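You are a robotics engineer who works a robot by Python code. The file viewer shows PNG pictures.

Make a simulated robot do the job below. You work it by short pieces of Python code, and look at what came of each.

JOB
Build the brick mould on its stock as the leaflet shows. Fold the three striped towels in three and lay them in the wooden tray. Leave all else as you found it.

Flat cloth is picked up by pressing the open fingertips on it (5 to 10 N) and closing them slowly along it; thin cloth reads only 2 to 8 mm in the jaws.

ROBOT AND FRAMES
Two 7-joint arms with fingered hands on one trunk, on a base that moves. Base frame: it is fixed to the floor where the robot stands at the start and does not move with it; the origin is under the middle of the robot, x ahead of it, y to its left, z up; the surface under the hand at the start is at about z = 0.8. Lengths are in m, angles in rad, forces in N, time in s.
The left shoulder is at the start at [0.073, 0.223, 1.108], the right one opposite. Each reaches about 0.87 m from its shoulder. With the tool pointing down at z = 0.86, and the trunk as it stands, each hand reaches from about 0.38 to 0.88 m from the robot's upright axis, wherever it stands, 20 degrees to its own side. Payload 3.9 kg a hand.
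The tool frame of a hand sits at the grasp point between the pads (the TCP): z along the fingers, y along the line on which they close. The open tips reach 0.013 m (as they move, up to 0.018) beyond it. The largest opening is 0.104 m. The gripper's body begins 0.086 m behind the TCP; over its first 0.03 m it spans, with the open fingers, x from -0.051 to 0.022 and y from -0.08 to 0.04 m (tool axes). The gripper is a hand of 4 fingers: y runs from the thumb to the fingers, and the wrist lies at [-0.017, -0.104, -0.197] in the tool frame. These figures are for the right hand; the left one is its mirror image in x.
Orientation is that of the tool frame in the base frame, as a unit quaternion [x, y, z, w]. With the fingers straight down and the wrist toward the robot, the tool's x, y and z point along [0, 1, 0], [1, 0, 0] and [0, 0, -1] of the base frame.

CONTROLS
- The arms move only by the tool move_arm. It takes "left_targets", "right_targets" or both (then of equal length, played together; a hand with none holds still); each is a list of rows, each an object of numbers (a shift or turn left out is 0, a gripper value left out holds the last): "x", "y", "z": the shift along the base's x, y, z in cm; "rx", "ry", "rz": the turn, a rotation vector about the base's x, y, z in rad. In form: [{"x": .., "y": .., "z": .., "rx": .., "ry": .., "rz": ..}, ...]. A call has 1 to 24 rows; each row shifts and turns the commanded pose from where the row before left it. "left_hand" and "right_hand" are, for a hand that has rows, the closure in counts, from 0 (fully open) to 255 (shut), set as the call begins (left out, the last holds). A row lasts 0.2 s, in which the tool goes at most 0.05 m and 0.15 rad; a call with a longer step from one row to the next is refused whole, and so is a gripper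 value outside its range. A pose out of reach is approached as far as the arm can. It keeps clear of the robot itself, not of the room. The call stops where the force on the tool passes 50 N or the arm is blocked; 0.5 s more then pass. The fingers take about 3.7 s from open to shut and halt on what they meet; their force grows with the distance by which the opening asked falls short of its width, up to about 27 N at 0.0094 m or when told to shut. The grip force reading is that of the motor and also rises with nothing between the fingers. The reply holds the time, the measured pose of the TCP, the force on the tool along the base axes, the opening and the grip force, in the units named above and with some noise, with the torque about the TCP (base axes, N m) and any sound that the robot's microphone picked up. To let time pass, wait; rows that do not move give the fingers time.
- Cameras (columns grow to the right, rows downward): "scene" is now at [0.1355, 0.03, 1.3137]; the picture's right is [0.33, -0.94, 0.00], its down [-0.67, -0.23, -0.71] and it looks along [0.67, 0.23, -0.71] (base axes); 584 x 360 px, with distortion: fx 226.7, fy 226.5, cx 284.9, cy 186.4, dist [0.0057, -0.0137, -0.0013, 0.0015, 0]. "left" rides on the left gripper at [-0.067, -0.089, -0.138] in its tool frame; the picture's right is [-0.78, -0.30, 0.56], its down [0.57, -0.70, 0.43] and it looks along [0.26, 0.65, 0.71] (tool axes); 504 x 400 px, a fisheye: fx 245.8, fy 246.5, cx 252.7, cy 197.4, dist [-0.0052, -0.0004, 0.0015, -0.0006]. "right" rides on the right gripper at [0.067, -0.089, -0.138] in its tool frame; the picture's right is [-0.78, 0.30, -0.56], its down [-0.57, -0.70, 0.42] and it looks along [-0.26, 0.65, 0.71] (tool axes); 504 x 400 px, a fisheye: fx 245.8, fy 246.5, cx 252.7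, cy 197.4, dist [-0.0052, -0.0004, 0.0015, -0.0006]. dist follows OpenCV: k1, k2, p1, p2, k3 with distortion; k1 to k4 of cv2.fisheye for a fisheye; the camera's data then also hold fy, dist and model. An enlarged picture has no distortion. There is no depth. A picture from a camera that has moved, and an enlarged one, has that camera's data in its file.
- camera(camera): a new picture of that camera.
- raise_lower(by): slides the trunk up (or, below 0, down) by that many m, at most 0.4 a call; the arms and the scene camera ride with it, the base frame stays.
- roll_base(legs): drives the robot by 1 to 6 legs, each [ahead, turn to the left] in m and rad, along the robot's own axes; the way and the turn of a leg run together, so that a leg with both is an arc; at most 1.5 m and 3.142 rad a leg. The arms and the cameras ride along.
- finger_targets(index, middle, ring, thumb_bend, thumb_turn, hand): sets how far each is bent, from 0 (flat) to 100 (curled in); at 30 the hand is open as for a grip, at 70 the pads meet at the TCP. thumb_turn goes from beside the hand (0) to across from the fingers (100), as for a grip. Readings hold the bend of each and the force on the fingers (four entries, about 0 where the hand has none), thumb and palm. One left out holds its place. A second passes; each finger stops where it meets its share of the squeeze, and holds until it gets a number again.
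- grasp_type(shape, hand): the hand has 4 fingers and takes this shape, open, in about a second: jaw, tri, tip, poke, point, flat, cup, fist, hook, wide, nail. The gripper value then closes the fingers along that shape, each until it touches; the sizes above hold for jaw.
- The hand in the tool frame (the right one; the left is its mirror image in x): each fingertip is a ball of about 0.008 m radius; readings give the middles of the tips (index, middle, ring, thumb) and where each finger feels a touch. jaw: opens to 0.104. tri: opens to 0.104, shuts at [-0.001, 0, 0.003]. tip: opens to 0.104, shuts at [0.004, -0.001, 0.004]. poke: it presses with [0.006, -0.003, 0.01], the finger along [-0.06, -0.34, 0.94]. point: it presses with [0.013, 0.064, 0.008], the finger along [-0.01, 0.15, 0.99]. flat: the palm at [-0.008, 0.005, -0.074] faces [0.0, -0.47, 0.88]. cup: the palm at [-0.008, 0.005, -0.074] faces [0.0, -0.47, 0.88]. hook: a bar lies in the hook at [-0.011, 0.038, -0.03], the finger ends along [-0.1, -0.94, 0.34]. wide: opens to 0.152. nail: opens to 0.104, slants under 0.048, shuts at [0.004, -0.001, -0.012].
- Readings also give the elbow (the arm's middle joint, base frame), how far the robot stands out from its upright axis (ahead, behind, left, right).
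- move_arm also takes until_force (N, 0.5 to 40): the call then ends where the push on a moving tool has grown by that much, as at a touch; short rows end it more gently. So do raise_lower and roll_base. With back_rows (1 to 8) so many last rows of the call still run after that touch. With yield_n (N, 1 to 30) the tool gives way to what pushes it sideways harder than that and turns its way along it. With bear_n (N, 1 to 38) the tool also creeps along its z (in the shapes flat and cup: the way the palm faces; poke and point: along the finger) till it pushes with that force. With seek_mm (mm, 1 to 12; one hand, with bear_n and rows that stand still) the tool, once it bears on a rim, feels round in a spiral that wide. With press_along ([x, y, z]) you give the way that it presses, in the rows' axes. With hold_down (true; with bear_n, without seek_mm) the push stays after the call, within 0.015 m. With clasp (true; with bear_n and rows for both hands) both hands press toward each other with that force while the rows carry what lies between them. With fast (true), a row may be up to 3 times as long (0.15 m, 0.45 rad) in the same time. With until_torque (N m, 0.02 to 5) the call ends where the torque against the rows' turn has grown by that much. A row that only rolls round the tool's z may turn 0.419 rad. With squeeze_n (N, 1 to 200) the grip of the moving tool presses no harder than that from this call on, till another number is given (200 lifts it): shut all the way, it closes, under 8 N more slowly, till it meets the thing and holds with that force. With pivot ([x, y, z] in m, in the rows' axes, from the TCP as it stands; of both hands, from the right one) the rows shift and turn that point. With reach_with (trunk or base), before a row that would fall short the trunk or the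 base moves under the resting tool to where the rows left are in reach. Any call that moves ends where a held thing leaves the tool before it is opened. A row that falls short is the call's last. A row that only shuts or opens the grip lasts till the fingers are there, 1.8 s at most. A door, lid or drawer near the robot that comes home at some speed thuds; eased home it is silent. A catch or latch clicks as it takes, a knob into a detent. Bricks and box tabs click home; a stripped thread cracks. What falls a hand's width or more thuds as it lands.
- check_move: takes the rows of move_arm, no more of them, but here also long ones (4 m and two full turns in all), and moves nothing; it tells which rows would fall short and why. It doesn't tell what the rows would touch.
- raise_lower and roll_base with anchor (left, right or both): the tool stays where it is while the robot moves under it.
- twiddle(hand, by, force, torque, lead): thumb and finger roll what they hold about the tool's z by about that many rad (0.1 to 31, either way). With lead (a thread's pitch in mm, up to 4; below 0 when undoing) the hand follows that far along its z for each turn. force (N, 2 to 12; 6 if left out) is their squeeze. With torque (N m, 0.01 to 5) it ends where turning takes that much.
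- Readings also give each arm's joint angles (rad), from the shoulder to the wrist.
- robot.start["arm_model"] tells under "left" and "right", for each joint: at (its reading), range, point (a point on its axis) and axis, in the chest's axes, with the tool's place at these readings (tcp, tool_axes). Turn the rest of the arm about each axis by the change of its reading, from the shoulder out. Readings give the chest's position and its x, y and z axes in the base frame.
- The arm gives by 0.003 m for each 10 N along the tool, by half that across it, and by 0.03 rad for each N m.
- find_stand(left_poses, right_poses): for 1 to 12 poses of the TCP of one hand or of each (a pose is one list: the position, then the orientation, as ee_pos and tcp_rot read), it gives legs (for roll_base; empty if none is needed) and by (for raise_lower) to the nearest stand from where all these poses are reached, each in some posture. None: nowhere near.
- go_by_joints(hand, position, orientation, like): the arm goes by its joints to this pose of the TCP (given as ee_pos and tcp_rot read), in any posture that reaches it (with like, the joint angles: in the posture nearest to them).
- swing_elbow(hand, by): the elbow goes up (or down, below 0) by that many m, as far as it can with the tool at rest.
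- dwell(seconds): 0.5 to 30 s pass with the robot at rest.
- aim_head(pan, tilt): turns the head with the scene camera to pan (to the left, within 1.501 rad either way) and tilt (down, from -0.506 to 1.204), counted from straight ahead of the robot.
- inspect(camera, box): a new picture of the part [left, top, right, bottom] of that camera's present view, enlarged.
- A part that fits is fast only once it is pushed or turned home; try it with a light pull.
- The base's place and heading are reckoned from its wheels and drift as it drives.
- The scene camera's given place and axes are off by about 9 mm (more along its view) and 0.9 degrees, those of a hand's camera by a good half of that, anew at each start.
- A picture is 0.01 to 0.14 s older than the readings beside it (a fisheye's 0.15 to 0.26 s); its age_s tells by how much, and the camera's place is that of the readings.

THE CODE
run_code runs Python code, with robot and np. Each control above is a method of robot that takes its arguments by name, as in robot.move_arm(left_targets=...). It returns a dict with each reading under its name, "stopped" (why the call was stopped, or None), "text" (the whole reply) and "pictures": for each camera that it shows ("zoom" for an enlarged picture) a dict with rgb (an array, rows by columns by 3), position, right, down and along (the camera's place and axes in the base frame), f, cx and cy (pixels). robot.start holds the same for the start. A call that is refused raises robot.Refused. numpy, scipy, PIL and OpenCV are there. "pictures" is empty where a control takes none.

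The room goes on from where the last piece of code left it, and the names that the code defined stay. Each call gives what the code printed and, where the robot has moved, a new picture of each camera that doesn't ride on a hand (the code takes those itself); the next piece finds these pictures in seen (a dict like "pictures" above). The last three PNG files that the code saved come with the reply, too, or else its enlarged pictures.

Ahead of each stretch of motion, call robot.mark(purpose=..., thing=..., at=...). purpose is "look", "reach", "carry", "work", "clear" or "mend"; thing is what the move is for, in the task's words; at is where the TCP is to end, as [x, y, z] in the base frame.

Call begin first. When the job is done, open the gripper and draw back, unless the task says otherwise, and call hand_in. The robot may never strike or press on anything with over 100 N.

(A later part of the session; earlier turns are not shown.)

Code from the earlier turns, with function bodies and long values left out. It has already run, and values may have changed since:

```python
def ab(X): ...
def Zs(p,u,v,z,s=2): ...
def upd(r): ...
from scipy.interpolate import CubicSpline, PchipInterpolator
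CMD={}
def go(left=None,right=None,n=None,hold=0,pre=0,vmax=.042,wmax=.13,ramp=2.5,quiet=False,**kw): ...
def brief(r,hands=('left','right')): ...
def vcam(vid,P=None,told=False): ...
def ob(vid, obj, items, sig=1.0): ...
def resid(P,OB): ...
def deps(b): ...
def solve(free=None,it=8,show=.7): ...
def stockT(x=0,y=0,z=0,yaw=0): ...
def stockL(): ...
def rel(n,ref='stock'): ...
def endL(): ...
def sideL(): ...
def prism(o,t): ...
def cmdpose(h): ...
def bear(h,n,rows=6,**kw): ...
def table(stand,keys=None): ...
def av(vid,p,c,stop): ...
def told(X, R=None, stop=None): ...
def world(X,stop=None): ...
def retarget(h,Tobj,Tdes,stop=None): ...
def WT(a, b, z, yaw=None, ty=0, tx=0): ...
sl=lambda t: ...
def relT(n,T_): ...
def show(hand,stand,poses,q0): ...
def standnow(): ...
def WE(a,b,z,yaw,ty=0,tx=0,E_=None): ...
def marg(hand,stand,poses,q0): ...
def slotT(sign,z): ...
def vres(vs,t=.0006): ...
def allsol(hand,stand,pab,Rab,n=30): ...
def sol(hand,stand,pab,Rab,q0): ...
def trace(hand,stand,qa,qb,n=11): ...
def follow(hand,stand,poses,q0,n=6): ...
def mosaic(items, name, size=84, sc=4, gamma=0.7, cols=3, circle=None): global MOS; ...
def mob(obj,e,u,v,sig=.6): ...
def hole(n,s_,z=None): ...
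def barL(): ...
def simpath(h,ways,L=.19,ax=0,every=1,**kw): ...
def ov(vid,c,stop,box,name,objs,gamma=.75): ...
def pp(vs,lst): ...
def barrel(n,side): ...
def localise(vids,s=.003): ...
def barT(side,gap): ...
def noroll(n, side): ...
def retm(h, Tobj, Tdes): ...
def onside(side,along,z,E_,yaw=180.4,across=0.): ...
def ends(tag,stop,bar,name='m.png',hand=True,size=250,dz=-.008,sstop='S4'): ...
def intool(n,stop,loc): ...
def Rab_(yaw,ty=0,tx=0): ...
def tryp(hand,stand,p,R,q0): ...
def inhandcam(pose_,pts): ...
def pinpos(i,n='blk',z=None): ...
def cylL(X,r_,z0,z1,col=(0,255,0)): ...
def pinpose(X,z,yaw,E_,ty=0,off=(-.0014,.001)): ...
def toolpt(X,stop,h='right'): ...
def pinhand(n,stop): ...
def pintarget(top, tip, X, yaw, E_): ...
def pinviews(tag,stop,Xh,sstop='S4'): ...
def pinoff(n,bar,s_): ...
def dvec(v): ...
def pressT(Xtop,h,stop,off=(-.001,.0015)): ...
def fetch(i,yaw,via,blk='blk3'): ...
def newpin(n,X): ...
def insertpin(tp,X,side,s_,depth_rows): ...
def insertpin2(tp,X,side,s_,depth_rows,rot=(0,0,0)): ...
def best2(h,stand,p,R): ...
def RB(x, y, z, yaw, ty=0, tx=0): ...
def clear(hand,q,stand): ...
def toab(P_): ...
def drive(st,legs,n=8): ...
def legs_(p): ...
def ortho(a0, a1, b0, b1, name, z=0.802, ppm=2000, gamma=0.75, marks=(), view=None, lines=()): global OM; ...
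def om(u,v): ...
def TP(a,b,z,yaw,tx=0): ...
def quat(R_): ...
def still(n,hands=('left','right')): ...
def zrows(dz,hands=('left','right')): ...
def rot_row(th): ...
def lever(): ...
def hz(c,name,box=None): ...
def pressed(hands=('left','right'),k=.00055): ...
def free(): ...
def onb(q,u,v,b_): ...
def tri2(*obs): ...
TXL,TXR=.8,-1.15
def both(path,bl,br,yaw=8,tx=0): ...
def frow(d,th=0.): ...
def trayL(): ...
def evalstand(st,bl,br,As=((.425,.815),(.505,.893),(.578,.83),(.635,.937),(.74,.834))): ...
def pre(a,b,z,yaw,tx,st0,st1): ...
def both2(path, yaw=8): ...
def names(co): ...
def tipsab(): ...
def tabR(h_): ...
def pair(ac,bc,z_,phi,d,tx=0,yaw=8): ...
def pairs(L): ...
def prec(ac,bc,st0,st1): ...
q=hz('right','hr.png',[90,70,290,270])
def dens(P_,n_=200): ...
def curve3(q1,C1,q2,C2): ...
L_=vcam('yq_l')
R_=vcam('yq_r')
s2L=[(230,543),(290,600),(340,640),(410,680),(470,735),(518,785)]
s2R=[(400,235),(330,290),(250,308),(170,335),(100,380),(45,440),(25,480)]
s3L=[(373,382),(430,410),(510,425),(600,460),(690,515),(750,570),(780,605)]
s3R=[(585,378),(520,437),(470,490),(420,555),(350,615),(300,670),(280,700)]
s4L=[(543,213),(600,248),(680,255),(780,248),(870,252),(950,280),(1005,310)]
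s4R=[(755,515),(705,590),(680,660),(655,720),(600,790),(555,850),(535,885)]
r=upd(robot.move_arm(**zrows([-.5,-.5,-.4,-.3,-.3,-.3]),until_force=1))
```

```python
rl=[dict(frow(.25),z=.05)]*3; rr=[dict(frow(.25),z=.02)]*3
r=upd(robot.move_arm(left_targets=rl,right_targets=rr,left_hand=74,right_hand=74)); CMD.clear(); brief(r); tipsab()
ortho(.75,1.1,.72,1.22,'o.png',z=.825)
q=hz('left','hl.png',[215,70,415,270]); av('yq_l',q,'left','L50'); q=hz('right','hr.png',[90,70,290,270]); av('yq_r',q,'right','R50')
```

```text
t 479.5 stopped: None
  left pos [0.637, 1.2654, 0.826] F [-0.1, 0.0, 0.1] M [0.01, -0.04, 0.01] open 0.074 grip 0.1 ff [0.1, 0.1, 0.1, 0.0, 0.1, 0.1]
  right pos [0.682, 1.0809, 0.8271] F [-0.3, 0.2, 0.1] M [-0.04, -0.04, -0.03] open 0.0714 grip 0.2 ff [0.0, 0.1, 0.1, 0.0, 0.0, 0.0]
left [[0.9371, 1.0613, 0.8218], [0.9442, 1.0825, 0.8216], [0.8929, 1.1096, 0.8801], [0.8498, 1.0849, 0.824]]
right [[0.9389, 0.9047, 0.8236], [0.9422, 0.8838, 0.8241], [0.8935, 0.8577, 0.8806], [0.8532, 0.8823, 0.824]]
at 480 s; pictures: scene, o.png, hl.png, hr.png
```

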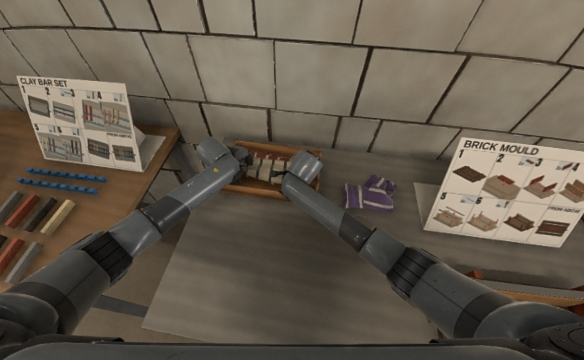

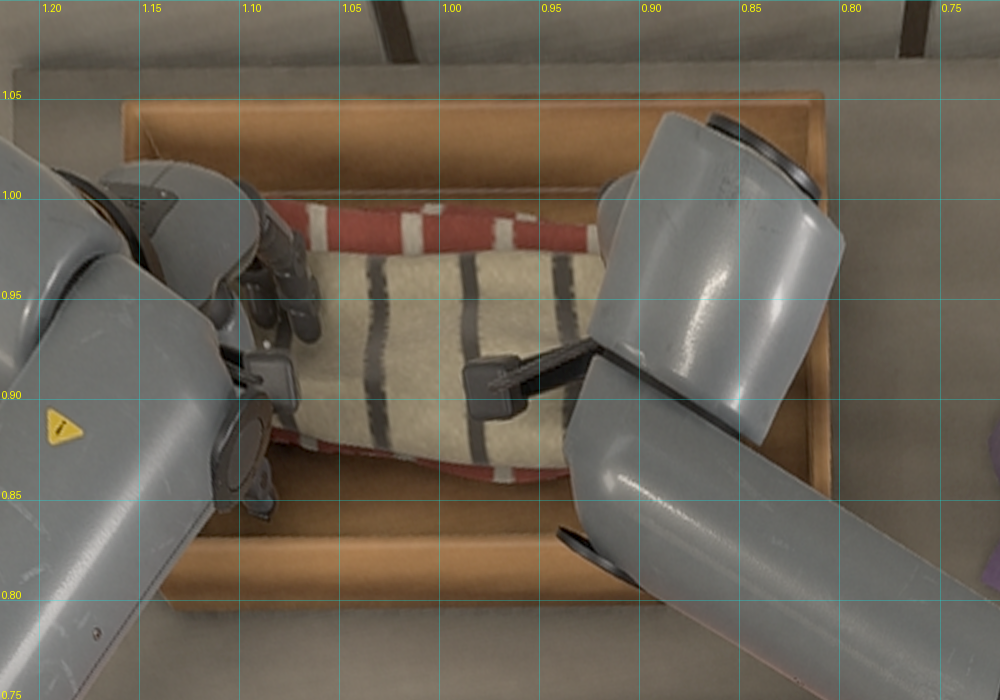

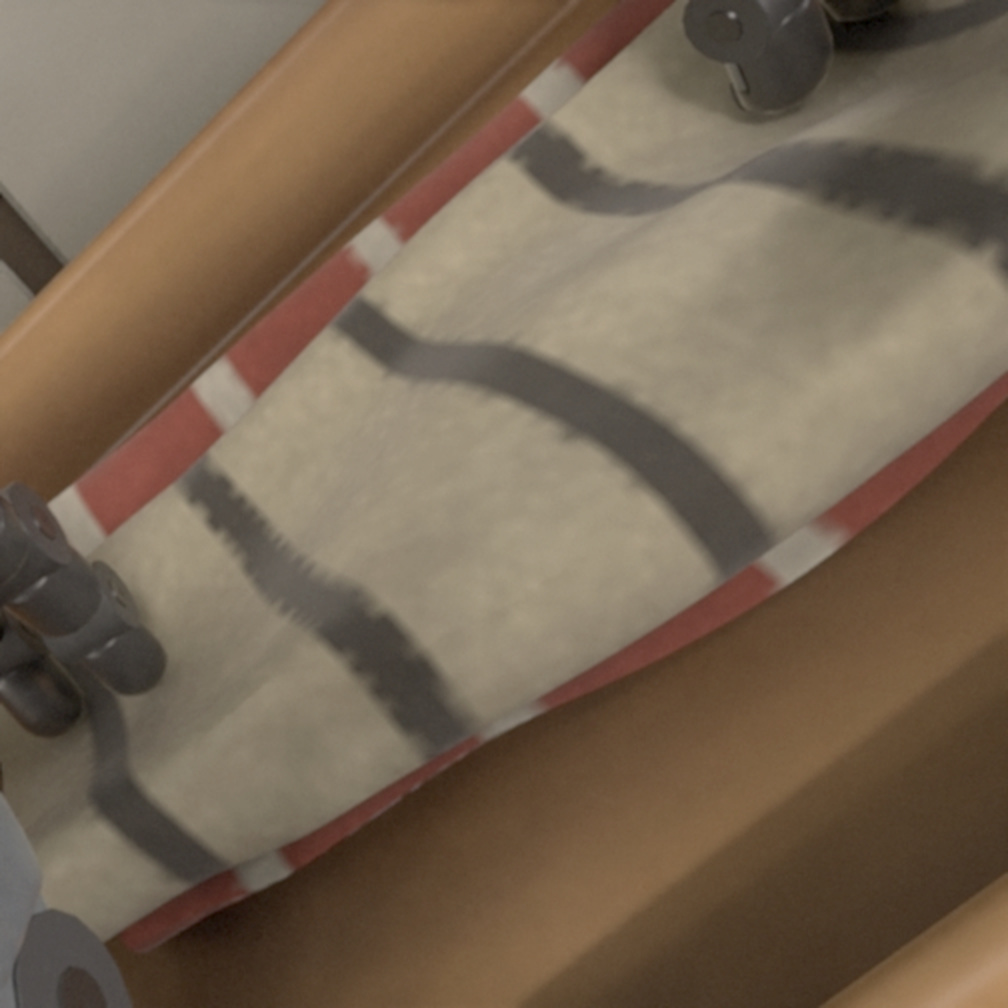

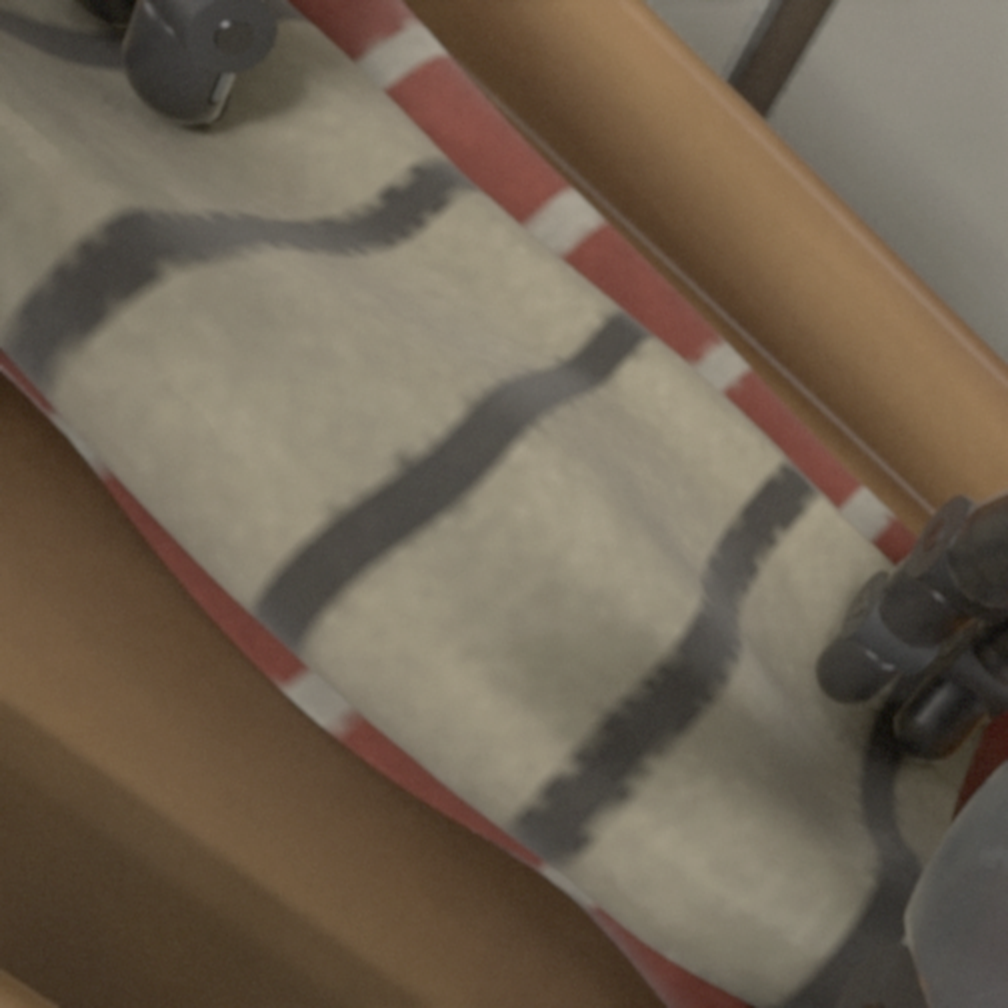

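```python
L_=vcam('yq_l'); R_=vcam('yq_r')
s2L=[(195,470),(230,510),(275,570),(330,610),(380,660),(430,720),(450,745)]; s2R=[(455,175),(400,210),(340,240),(250,232),(150,240),(80,290),(30,350)]
s3L=[(350,310),(385,342),(430,360),(500,368),(600,415),(690,490),(745,555)]; s3R=[(635,325),(590,365),(530,395),(470,455),(400,510),(320,570),(275,625)]
s4L=[(528,140),(570,180),(630,200),(720,178),(820,165),(920,185),(1000,220)]; s4R=[(800,475),(750,540),(720,610),(685,680),(630,745),(570,810),(545,845)]
for a_,b_ in((s2L,s2R),(s3L,s3R),(s4L,s4R)): print(curve3(L_,a_,R_,b_))
print('red far s2',tri2((L_,207,372),(R_,583,200)),'s3',tri2((L_,365,232),(R_,737,355)),'s4',tri2((L_,543,75),(R_,880,502)))
print('red at yellow edge s2',tri2((L_,237,415),(R_,545,240)),'s3',tri2((L_,388,255),(R_,710,378)))
q=hz('left','hl.png',[190,150,290,250]); av('yq_l2',q,'left','L50'); q=hz('right','hr.png',[215,150,315,250]); av('yq_r2',q,'right','R50')
```

```text
[([0.96, 1.027, 0.83], 0.0001), ([0.947, 1.027, 0.827], 0.0001), ([0.922, 1.028, 0.831], 0.0001), ([0.894, 1.025, 0.845], 0.0), ([0.883, 1.024, 0.843], 0.0), ([0.875, 1.025, 0.835], 0.0), ([0.873, 1.025, 0.832], 0.002)]
[([0.96, 0.983, 0.833], 0.0001), ([0.949, 0.983, 0.83], 0.0), ([0.931, 0.983, 0.835], 0.0001), ([0.911, 0.98, 0.842], 0.0), ([0.891, 0.978, 0.843], 0.0001), ([0.873, 0.979, 0.84], 0.0), ([0.866, 0.979, 0.832], 0.0006)]
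[([0.958, 0.939, 0.835], 0.0001), ([0.95, 0.938, 0.828], 0.0), ([0.938, 0.936, 0.825], 0.0), ([0.917, 0.934, 0.835], 0.0), ([0.9, 0.932, 0.842], 0.0), ([0.884, 0.932, 0.844], 0.0), ([0.873, 0.932, 0.843], 0.0)]
red far s2 (array([0.9825, 1.0112, 0.8305]), np.float64(0.0011)) s3 (array([0.9821, 0.9665, 0.8289]), np.float64(0.0011)) s4 (array([0.9784, 0.9213, 0.8294]), np.float64(0.001))
red at yellow edge s2 (array([0.9761, 1.0124, 0.8207]), np.float64(0.001)) s3 (array([0.9737, 0.967 , 0.8262]), np.float64(0.0007))
at 480 s; pictures: hl.png, hr.png
```

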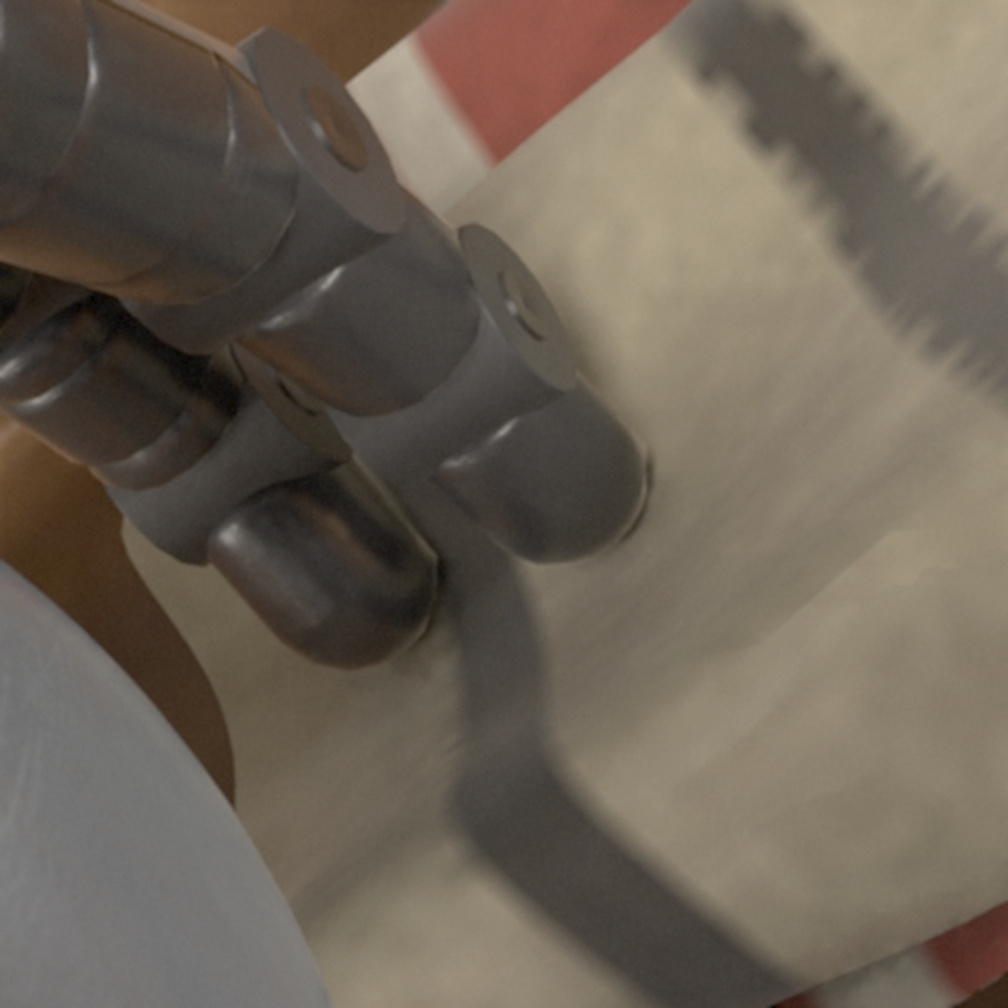

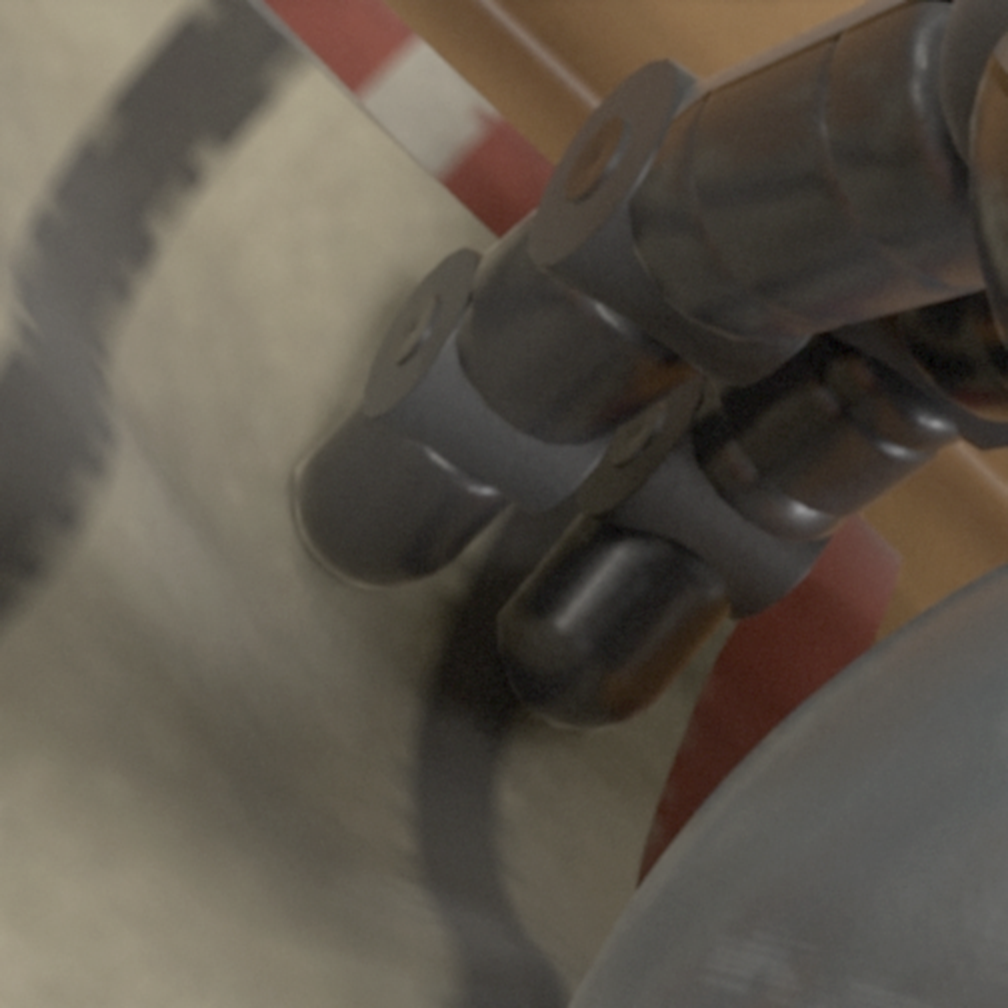

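```python
robot.mark(purpose='mend',thing='yellow striped towel, far fold (to lay the top layers afresh)',at=[float(v) for v in WT(.957,.889,.832)])
r=go(left=[TP(.898,1.078,.852,-8,TXL)],right=[TP(.899,.889,.853,8,TXR)],vmax=.02,quiet=True)
r=go(left=[TP(.925,1.078,.864,-8,-1+TXL),TP(.958,1.078,.85,-8,-2.5+TXL)],right=[TP(.925,.889,.865,8,TXR),TP(.956,.889,.852,8,TXR)],vmax=.016,n=8,left_hand=185,right_hand=185); tipsab()
ortho(.75,1.1,.72,1.22,'o.png',z=.825)
q=hz('left','hl.png',[190,110,390,310]); av('yq_l',q,'left','L50'); q=hz('right','hr.png',[115,110,315,310]); av('yq_r',q,'right','R50')
```

```text
t 482.7 stopped: None
  left pos [0.6979, 1.2784, 0.8499] F [-0.3, -0.3, -0.2] M [0.04, -0.06, 0.04] open 0.0296 grip 0.1 ff [0.0, 0.1, 0.1, 0.0, 0.0, 0.0]
  right pos [0.7395, 1.0943, 0.8526] F [0.0, 0.1, -0.1] M [-0.01, -0.01, -0.01] open 0.0266 grip 0.1 ff [0.1, 0.1, 0.0, 0.0, 0.1, 0.1]
left [[0.9786, 1.0658, 0.8461], [0.9809, 1.0849, 0.8464], [0.9535, 1.1085, 0.9038], [0.9355, 1.0814, 0.8471]]
right [[0.9767, 0.9004, 0.8492], [0.9792, 0.8811, 0.8486], [0.9523, 0.8575, 0.9061], [0.9333, 0.885, 0.8492]]
at 483 s; pictures: scene, o.png, hl.png, hr.png
```

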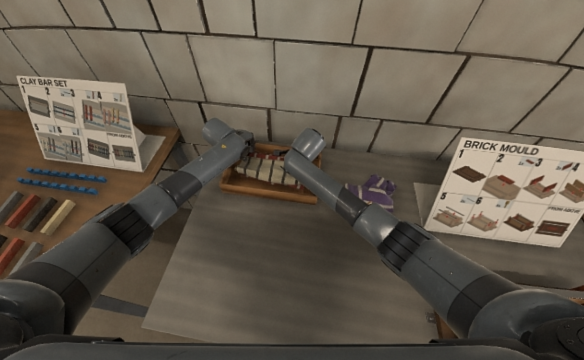

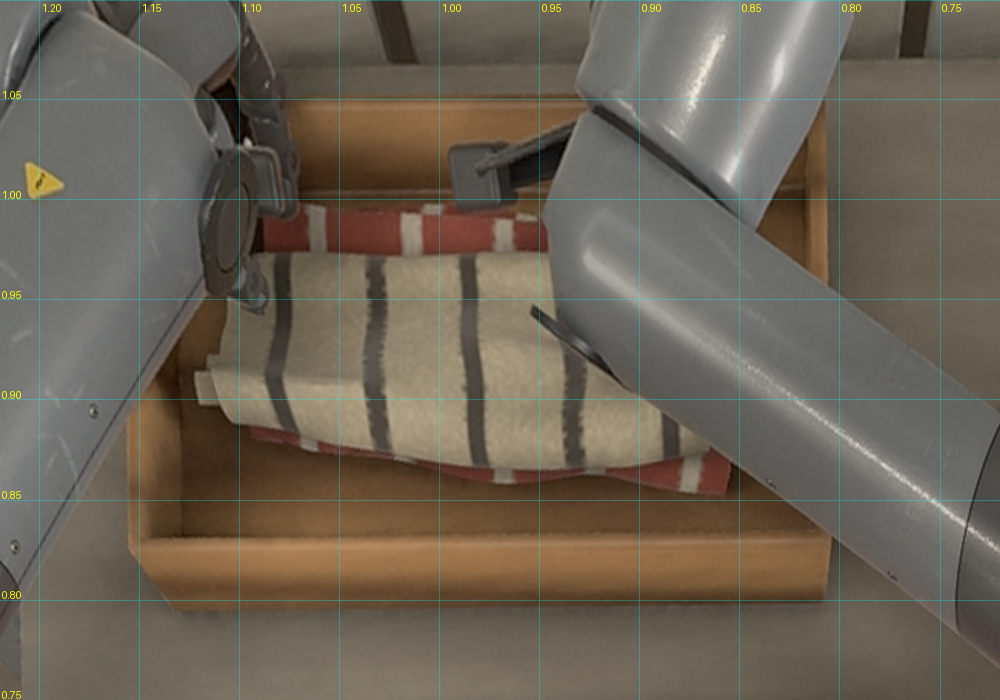

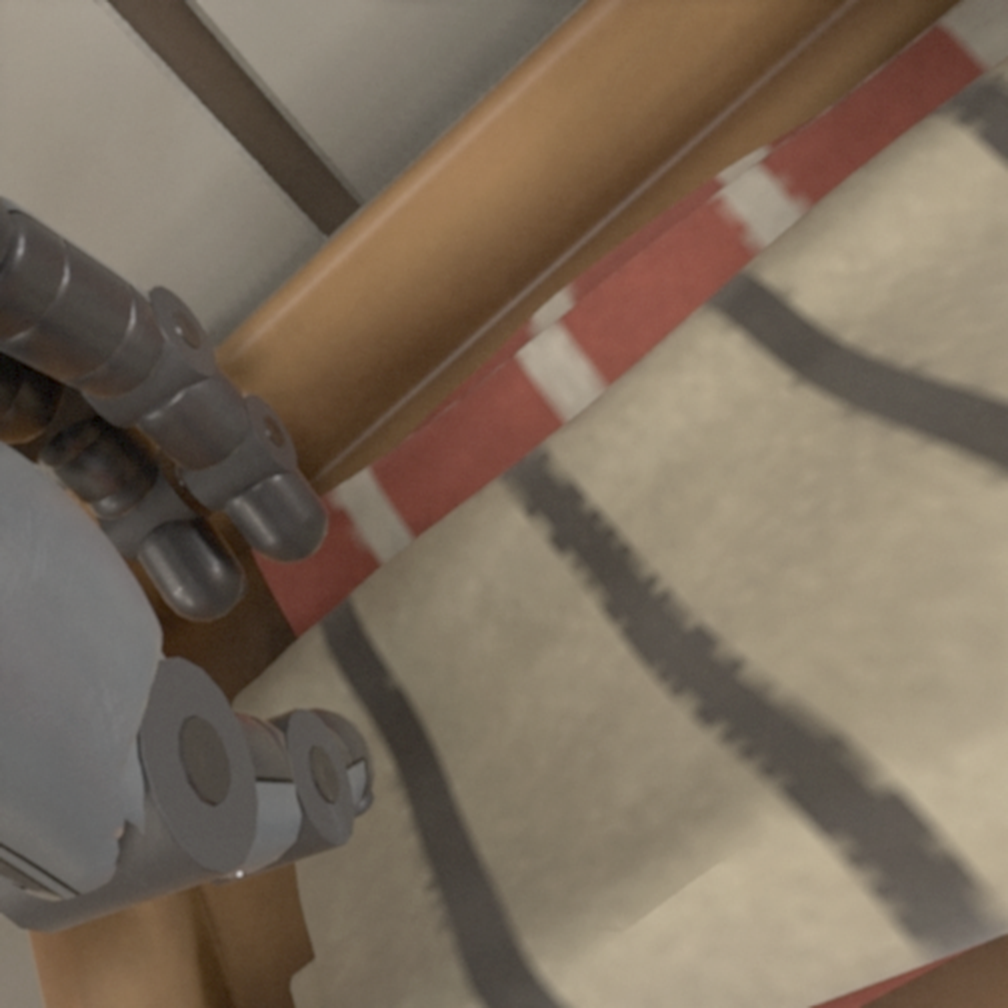

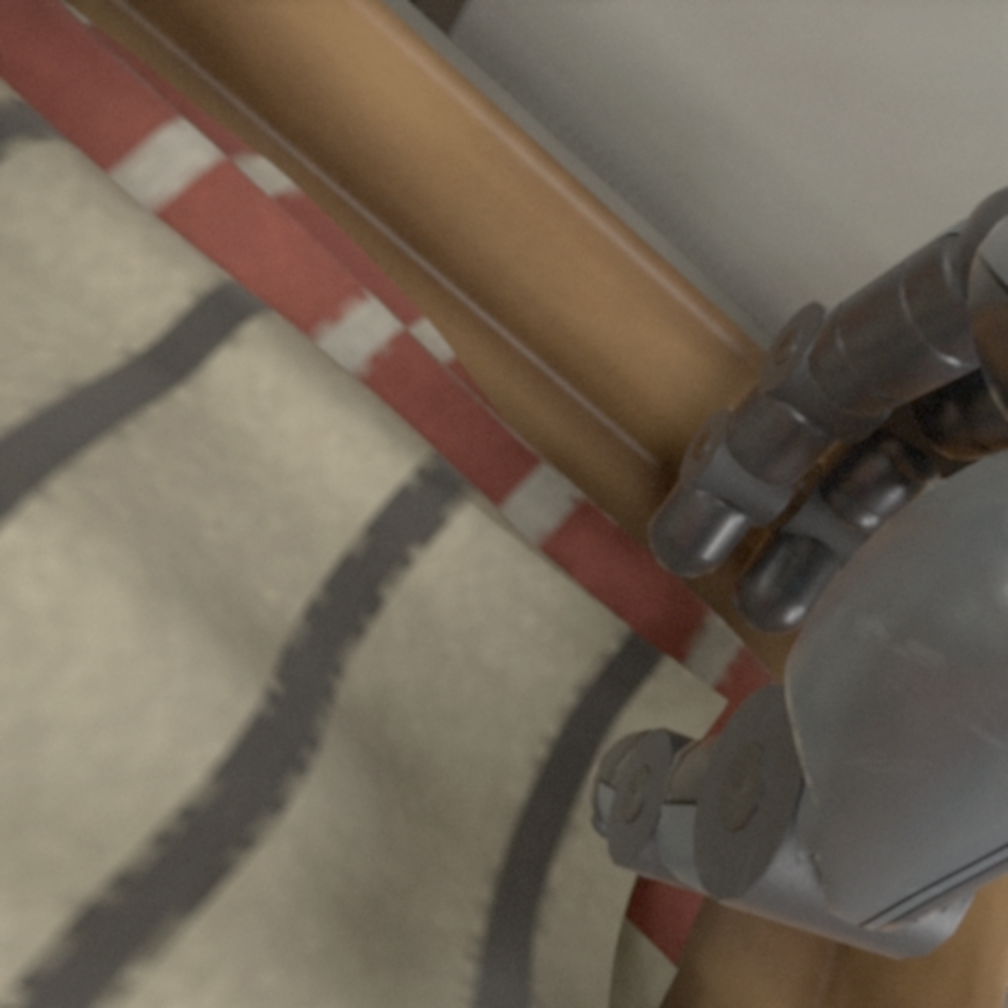

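```python
L_=vcam('yq_l'); R_=vcam('yq_r')
print(tri2((L_,730,288),(R_,243,293)),tri2((L_,522,463),(R_,20,108)),tri2((L_,968,92),(R_,452,468)))
print('red',tri2((L_,738,178),(R_,385,310)),tri2((L_,537,337),(R_,202,138)))
for z_ in(.822,.83): print(z_,'L',[ab(Zs(L_,u,v,z_)).round(3) for u,v in((338,610),(233,700),(350,480))],'R',[ab(Zs(R_,u,v,z_)).round(3) for u,v in((652,645),(727,700),(725,625))])
```

```text
(array([0.964 , 0.9838, 0.8355]), np.float64(0.0002)) (array([0.9649, 1.028 , 0.834 ]), np.float64(0.0001)) (array([0.9626, 0.9392, 0.8372]), np.float64(0.0004))
red (array([0.9831, 0.9672, 0.8324]), np.float64(0.0)) (array([0.9866, 1.011 , 0.8311]), np.float64(0.0))
0.822 L [array([0.975, 1.074, 0.822]), array([0.974, 1.102, 0.822]), array([0.998, 1.058, 0.822])] R [array([0.971, 0.887, 0.822]), array([0.973, 0.868, 0.822]), array([0.986, 0.876, 0.822])]
0.83 L [array([0.969, 1.071, 0.83 ]), array([0.968, 1.098, 0.83 ]), array([0.991, 1.056, 0.83 ])] R [array([0.966, 0.89 , 0.83 ]), array([0.968, 0.872, 0.83 ]), array([0.981, 0.879, 0.83 ])]
at 483 s; pictures: none, as the robot has not moved
```

```python
r=go(left=[TP(.962,1.076,.831,-8,-2.5+TXL)],right=[TP(.961,.893,.8325,8,TXR)],vmax=.012,quiet=True)
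rows_=[frow(.22)]*6+[dict(x=0.)]*2
r=upd(robot.move_arm(left_targets=rows_,right_targets=rows_,left_hand=255,right_hand=255,squeeze_n=20)); CMD.clear(); brief(r); tipsab()
q=hz('left','hl.png',[190,150,350,310]); q=hz('right','hr.png',[155,150,315,310])
```

```text
t 485.7 stopped: None
  left pos [0.715, 1.2807, 0.8307] F [-0.2, 0.0, -0.1] M [0.0, -0.03, 0.0] open 0.0 grip 19.5 ff [0.0, 0.1, 0.0, 0.0, 0.1, 0.0]
  right pos [0.7553, 1.1031, 0.8326] F [-0.1, -0.1, 0.2] M [-0.01, 0.0, -0.01] open 0.0 grip 20.2 ff [0.0, 0.0, 0.1, 0.1, 0.0, 0.0]
  > left_mean force: [-0.29, -0.08, -0.04]
  > right_mean force: [-0.12, -0.13, 0.07]
left [[0.9755, 1.0682, 0.8265], [0.9764, 1.0869, 0.8269], [0.9707, 1.1058, 0.8856], [0.9677, 1.0774, 0.8261]]
right [[0.9764, 0.9009, 0.8279], [0.9762, 0.8827, 0.8298], [0.9689, 0.8627, 0.8916], [0.9718, 0.8922, 0.8294]]
at 486 s; pictures: scene, hl.png, hr.png
```

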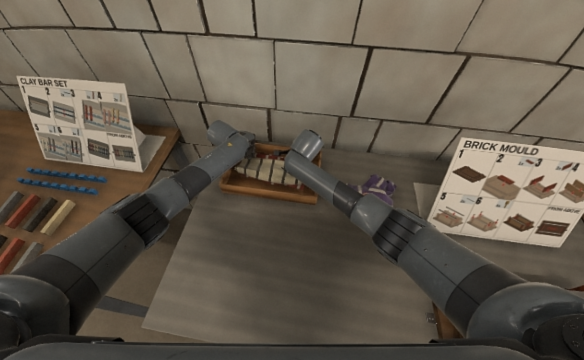

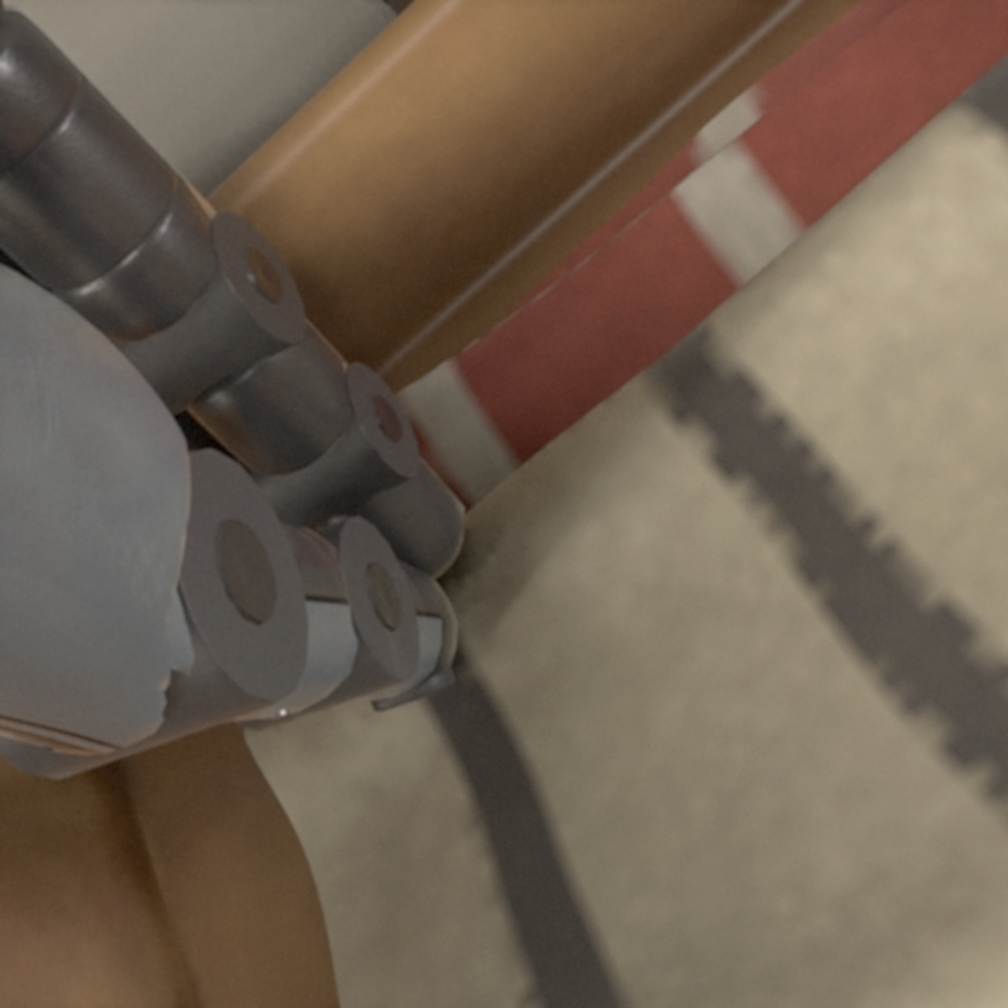

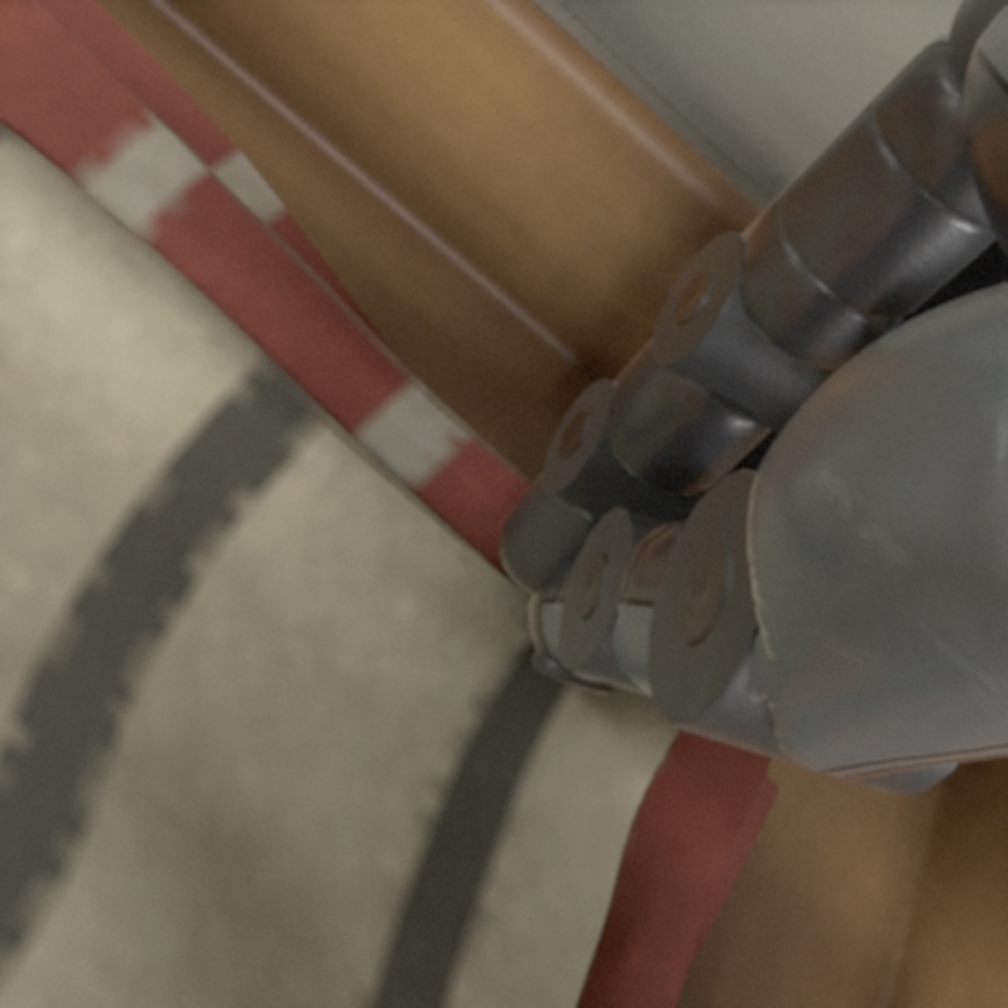

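```python
r=go(left=[TP(.966,1.076,.833,-8,-5.5+TXL)],right=[TP(.964,.893,.834,8,-3.5+TXR)],n=6,left_hand=190,right_hand=188,quiet=True); tipsab()
r=upd(robot.move_arm(**zrows([-.3,-.3,-.3,-.3]),until_force=1)); CMD.clear(); brief(r)
r=upd(robot.move_arm(**still(3),bear_n=2)); brief(r); lever(); tipsab()
q=hz('left','hl.png',[190,130,370,310]); av('yq_l',q,'left','L50'); q=hz('right','hr.png',[135,130,315,310]); av('yq_r',q,'right','R50')
```

```text
left [[0.9852, 1.0645, 0.8303], [0.9878, 1.0842, 0.8308], [0.9594, 1.1078, 0.887], [0.9443, 1.0795, 0.8288]]
right [[0.9844, 0.9037, 0.8325], [0.9885, 0.8841, 0.8318], [0.9581, 0.8605, 0.8873], [0.9434, 0.8888, 0.8294]]
t 488.6 stopped: stopped in row 4 (left hand): the force on the tool changed by as much as was asked; the commanded pose now lies on the row's line, as far along as the tool got
  left pos [0.7066, 1.2791, 0.8275] F [0.2, -0.2, 0.7] M [0.03, 0.01, 0.02] open 0.0252 grip 0.0 ff [0.0, 0.0, 0.0, 0.1, 0.0, 0.1]
  right pos [0.747, 1.1, 0.8279] F [-0.2, -0.1, 0.7] M [0.0, 0.02, 0.0] open 0.0255 grip 0.1 ff [0.1, 0.0, 0.0, 0.0, 0.0, 0.0]
t 489.4 stopped: None
  left pos [0.7068, 1.2793, 0.827] F [0.1, 0.1, 1.8] M [-0.03, 0.06, -0.01] open 0.0255 grip 0.0 ff [0.0, 0.0, 0.1, 0.1, 0.0, 0.0]
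  right pos [0.747, 1.1001, 0.8272] F [-0.3, -0.2, 1.4] M [0.0, 0.02, 0.01] open 0.0255 grip 0.0 ff [0.0, 0.1, 0.0, 0.0, 0.0, 0.0]
  > left_mean force: [0.38, -0.02, 1.21]
  > right_mean force: [-0.14, -0.05, 1.15]
left Fz 1.8 lever a -0.036 b -0.009
right Fz 1.4 lever a -0.014 b 0.003
left [[0.9857, 1.064, 0.824], [0.9883, 1.0836, 0.8245], [0.9599, 1.1072, 0.8807], [0.9448, 1.079, 0.8225]]
right [[0.984, 0.9044, 0.8255], [0.9882, 0.8848, 0.8248], [0.9578, 0.8611, 0.8803], [0.943, 0.8895, 0.8224]]
at 489 s; pictures: scene, hl.png, hr.png
```

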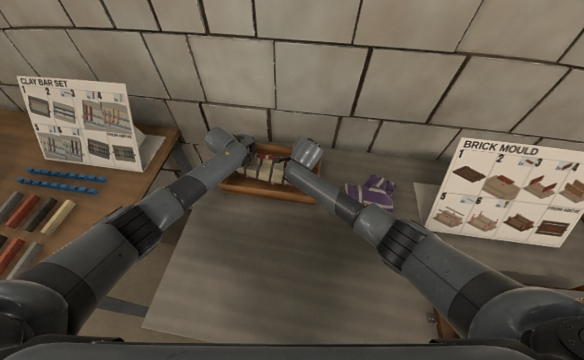

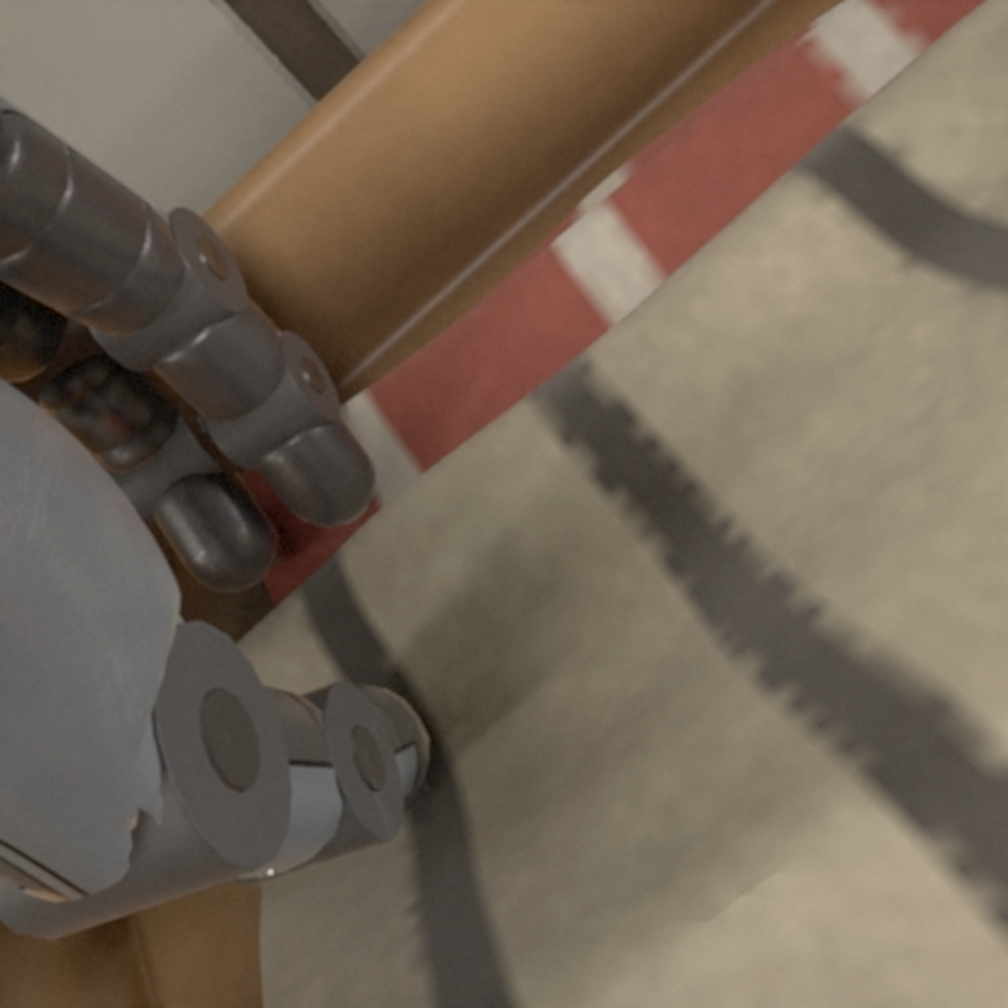

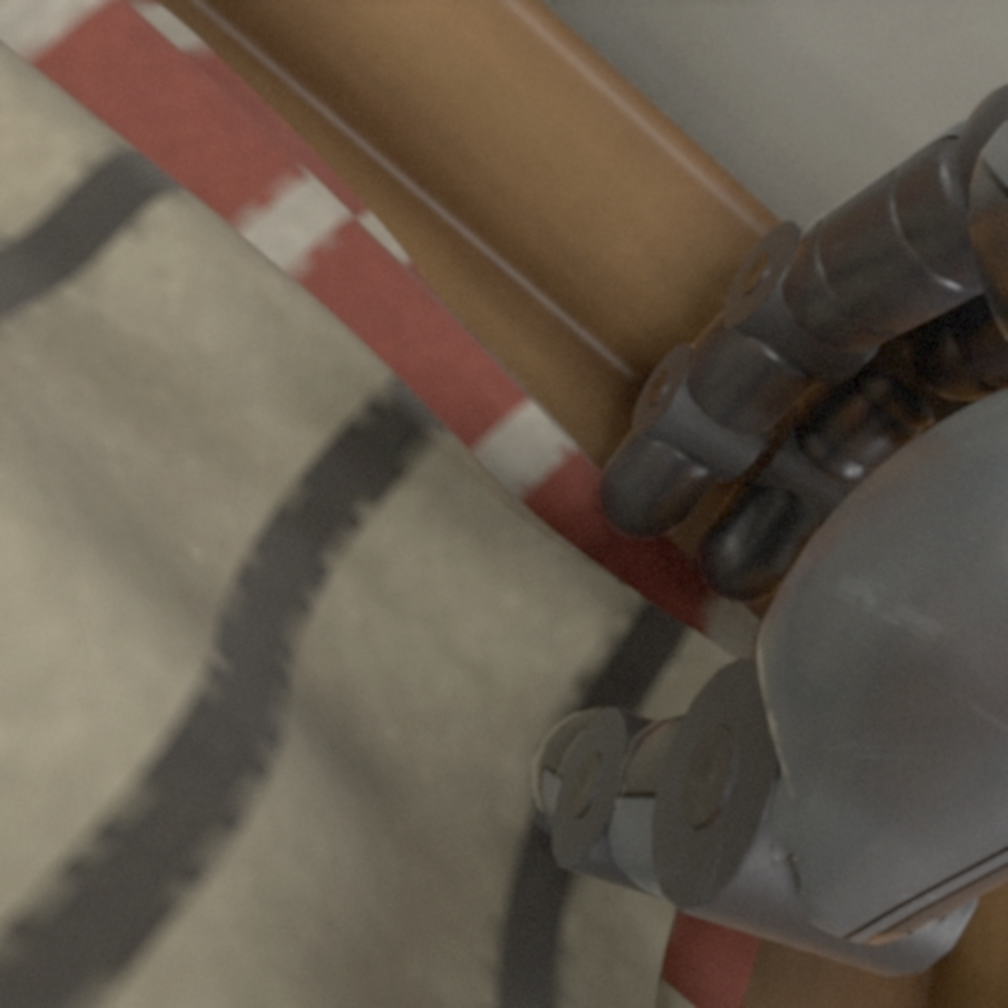

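```python
rows_=[frow(-.22)]*5+[dict(x=0.)]*3
r=upd(robot.move_arm(left_targets=rows_,right_targets=rows_,left_hand=255,right_hand=255,squeeze_n=20,bear_n=2)); CMD.clear(); brief(r); tipsab()
q=hz('left','hl.png',[190,150,350,310]); q=hz('right','hr.png',[155,150,315,310])
```

```text
t 491.5 stopped: None
  left pos [0.6955, 1.2773, 0.8256] F [-0.2, 0.0, 1.0] M [-0.01, 0.03, -0.01] open 0.0 grip 19.7 ff [0.0, 0.1, 0.1, 0.0, 0.0, 0.0]
  right pos [0.7364, 1.0975, 0.8261] F [-0.7, 0.0, 3.5] M [0.0, 0.01, -0.03] open 0.0 grip 20.6 ff [0.0, 0.0, 0.0, 0.0, 0.1, 0.0]
  > left_mean force: [0.14, 0.04, 1.75]
  > right_mean force: [0.02, 0.61, 2.14]
left [[0.9577, 1.0693, 0.8224], [0.9554, 1.0879, 0.8224], [0.9475, 1.1084, 0.8818], [0.9514, 1.0787, 0.8223]]
right [[0.9535, 0.8998, 0.823], [0.9573, 0.8827, 0.8231], [0.9464, 0.8608, 0.8856], [0.9458, 0.8904, 0.8218]]
at 492 s; pictures: scene, hl.png, hr.png
```

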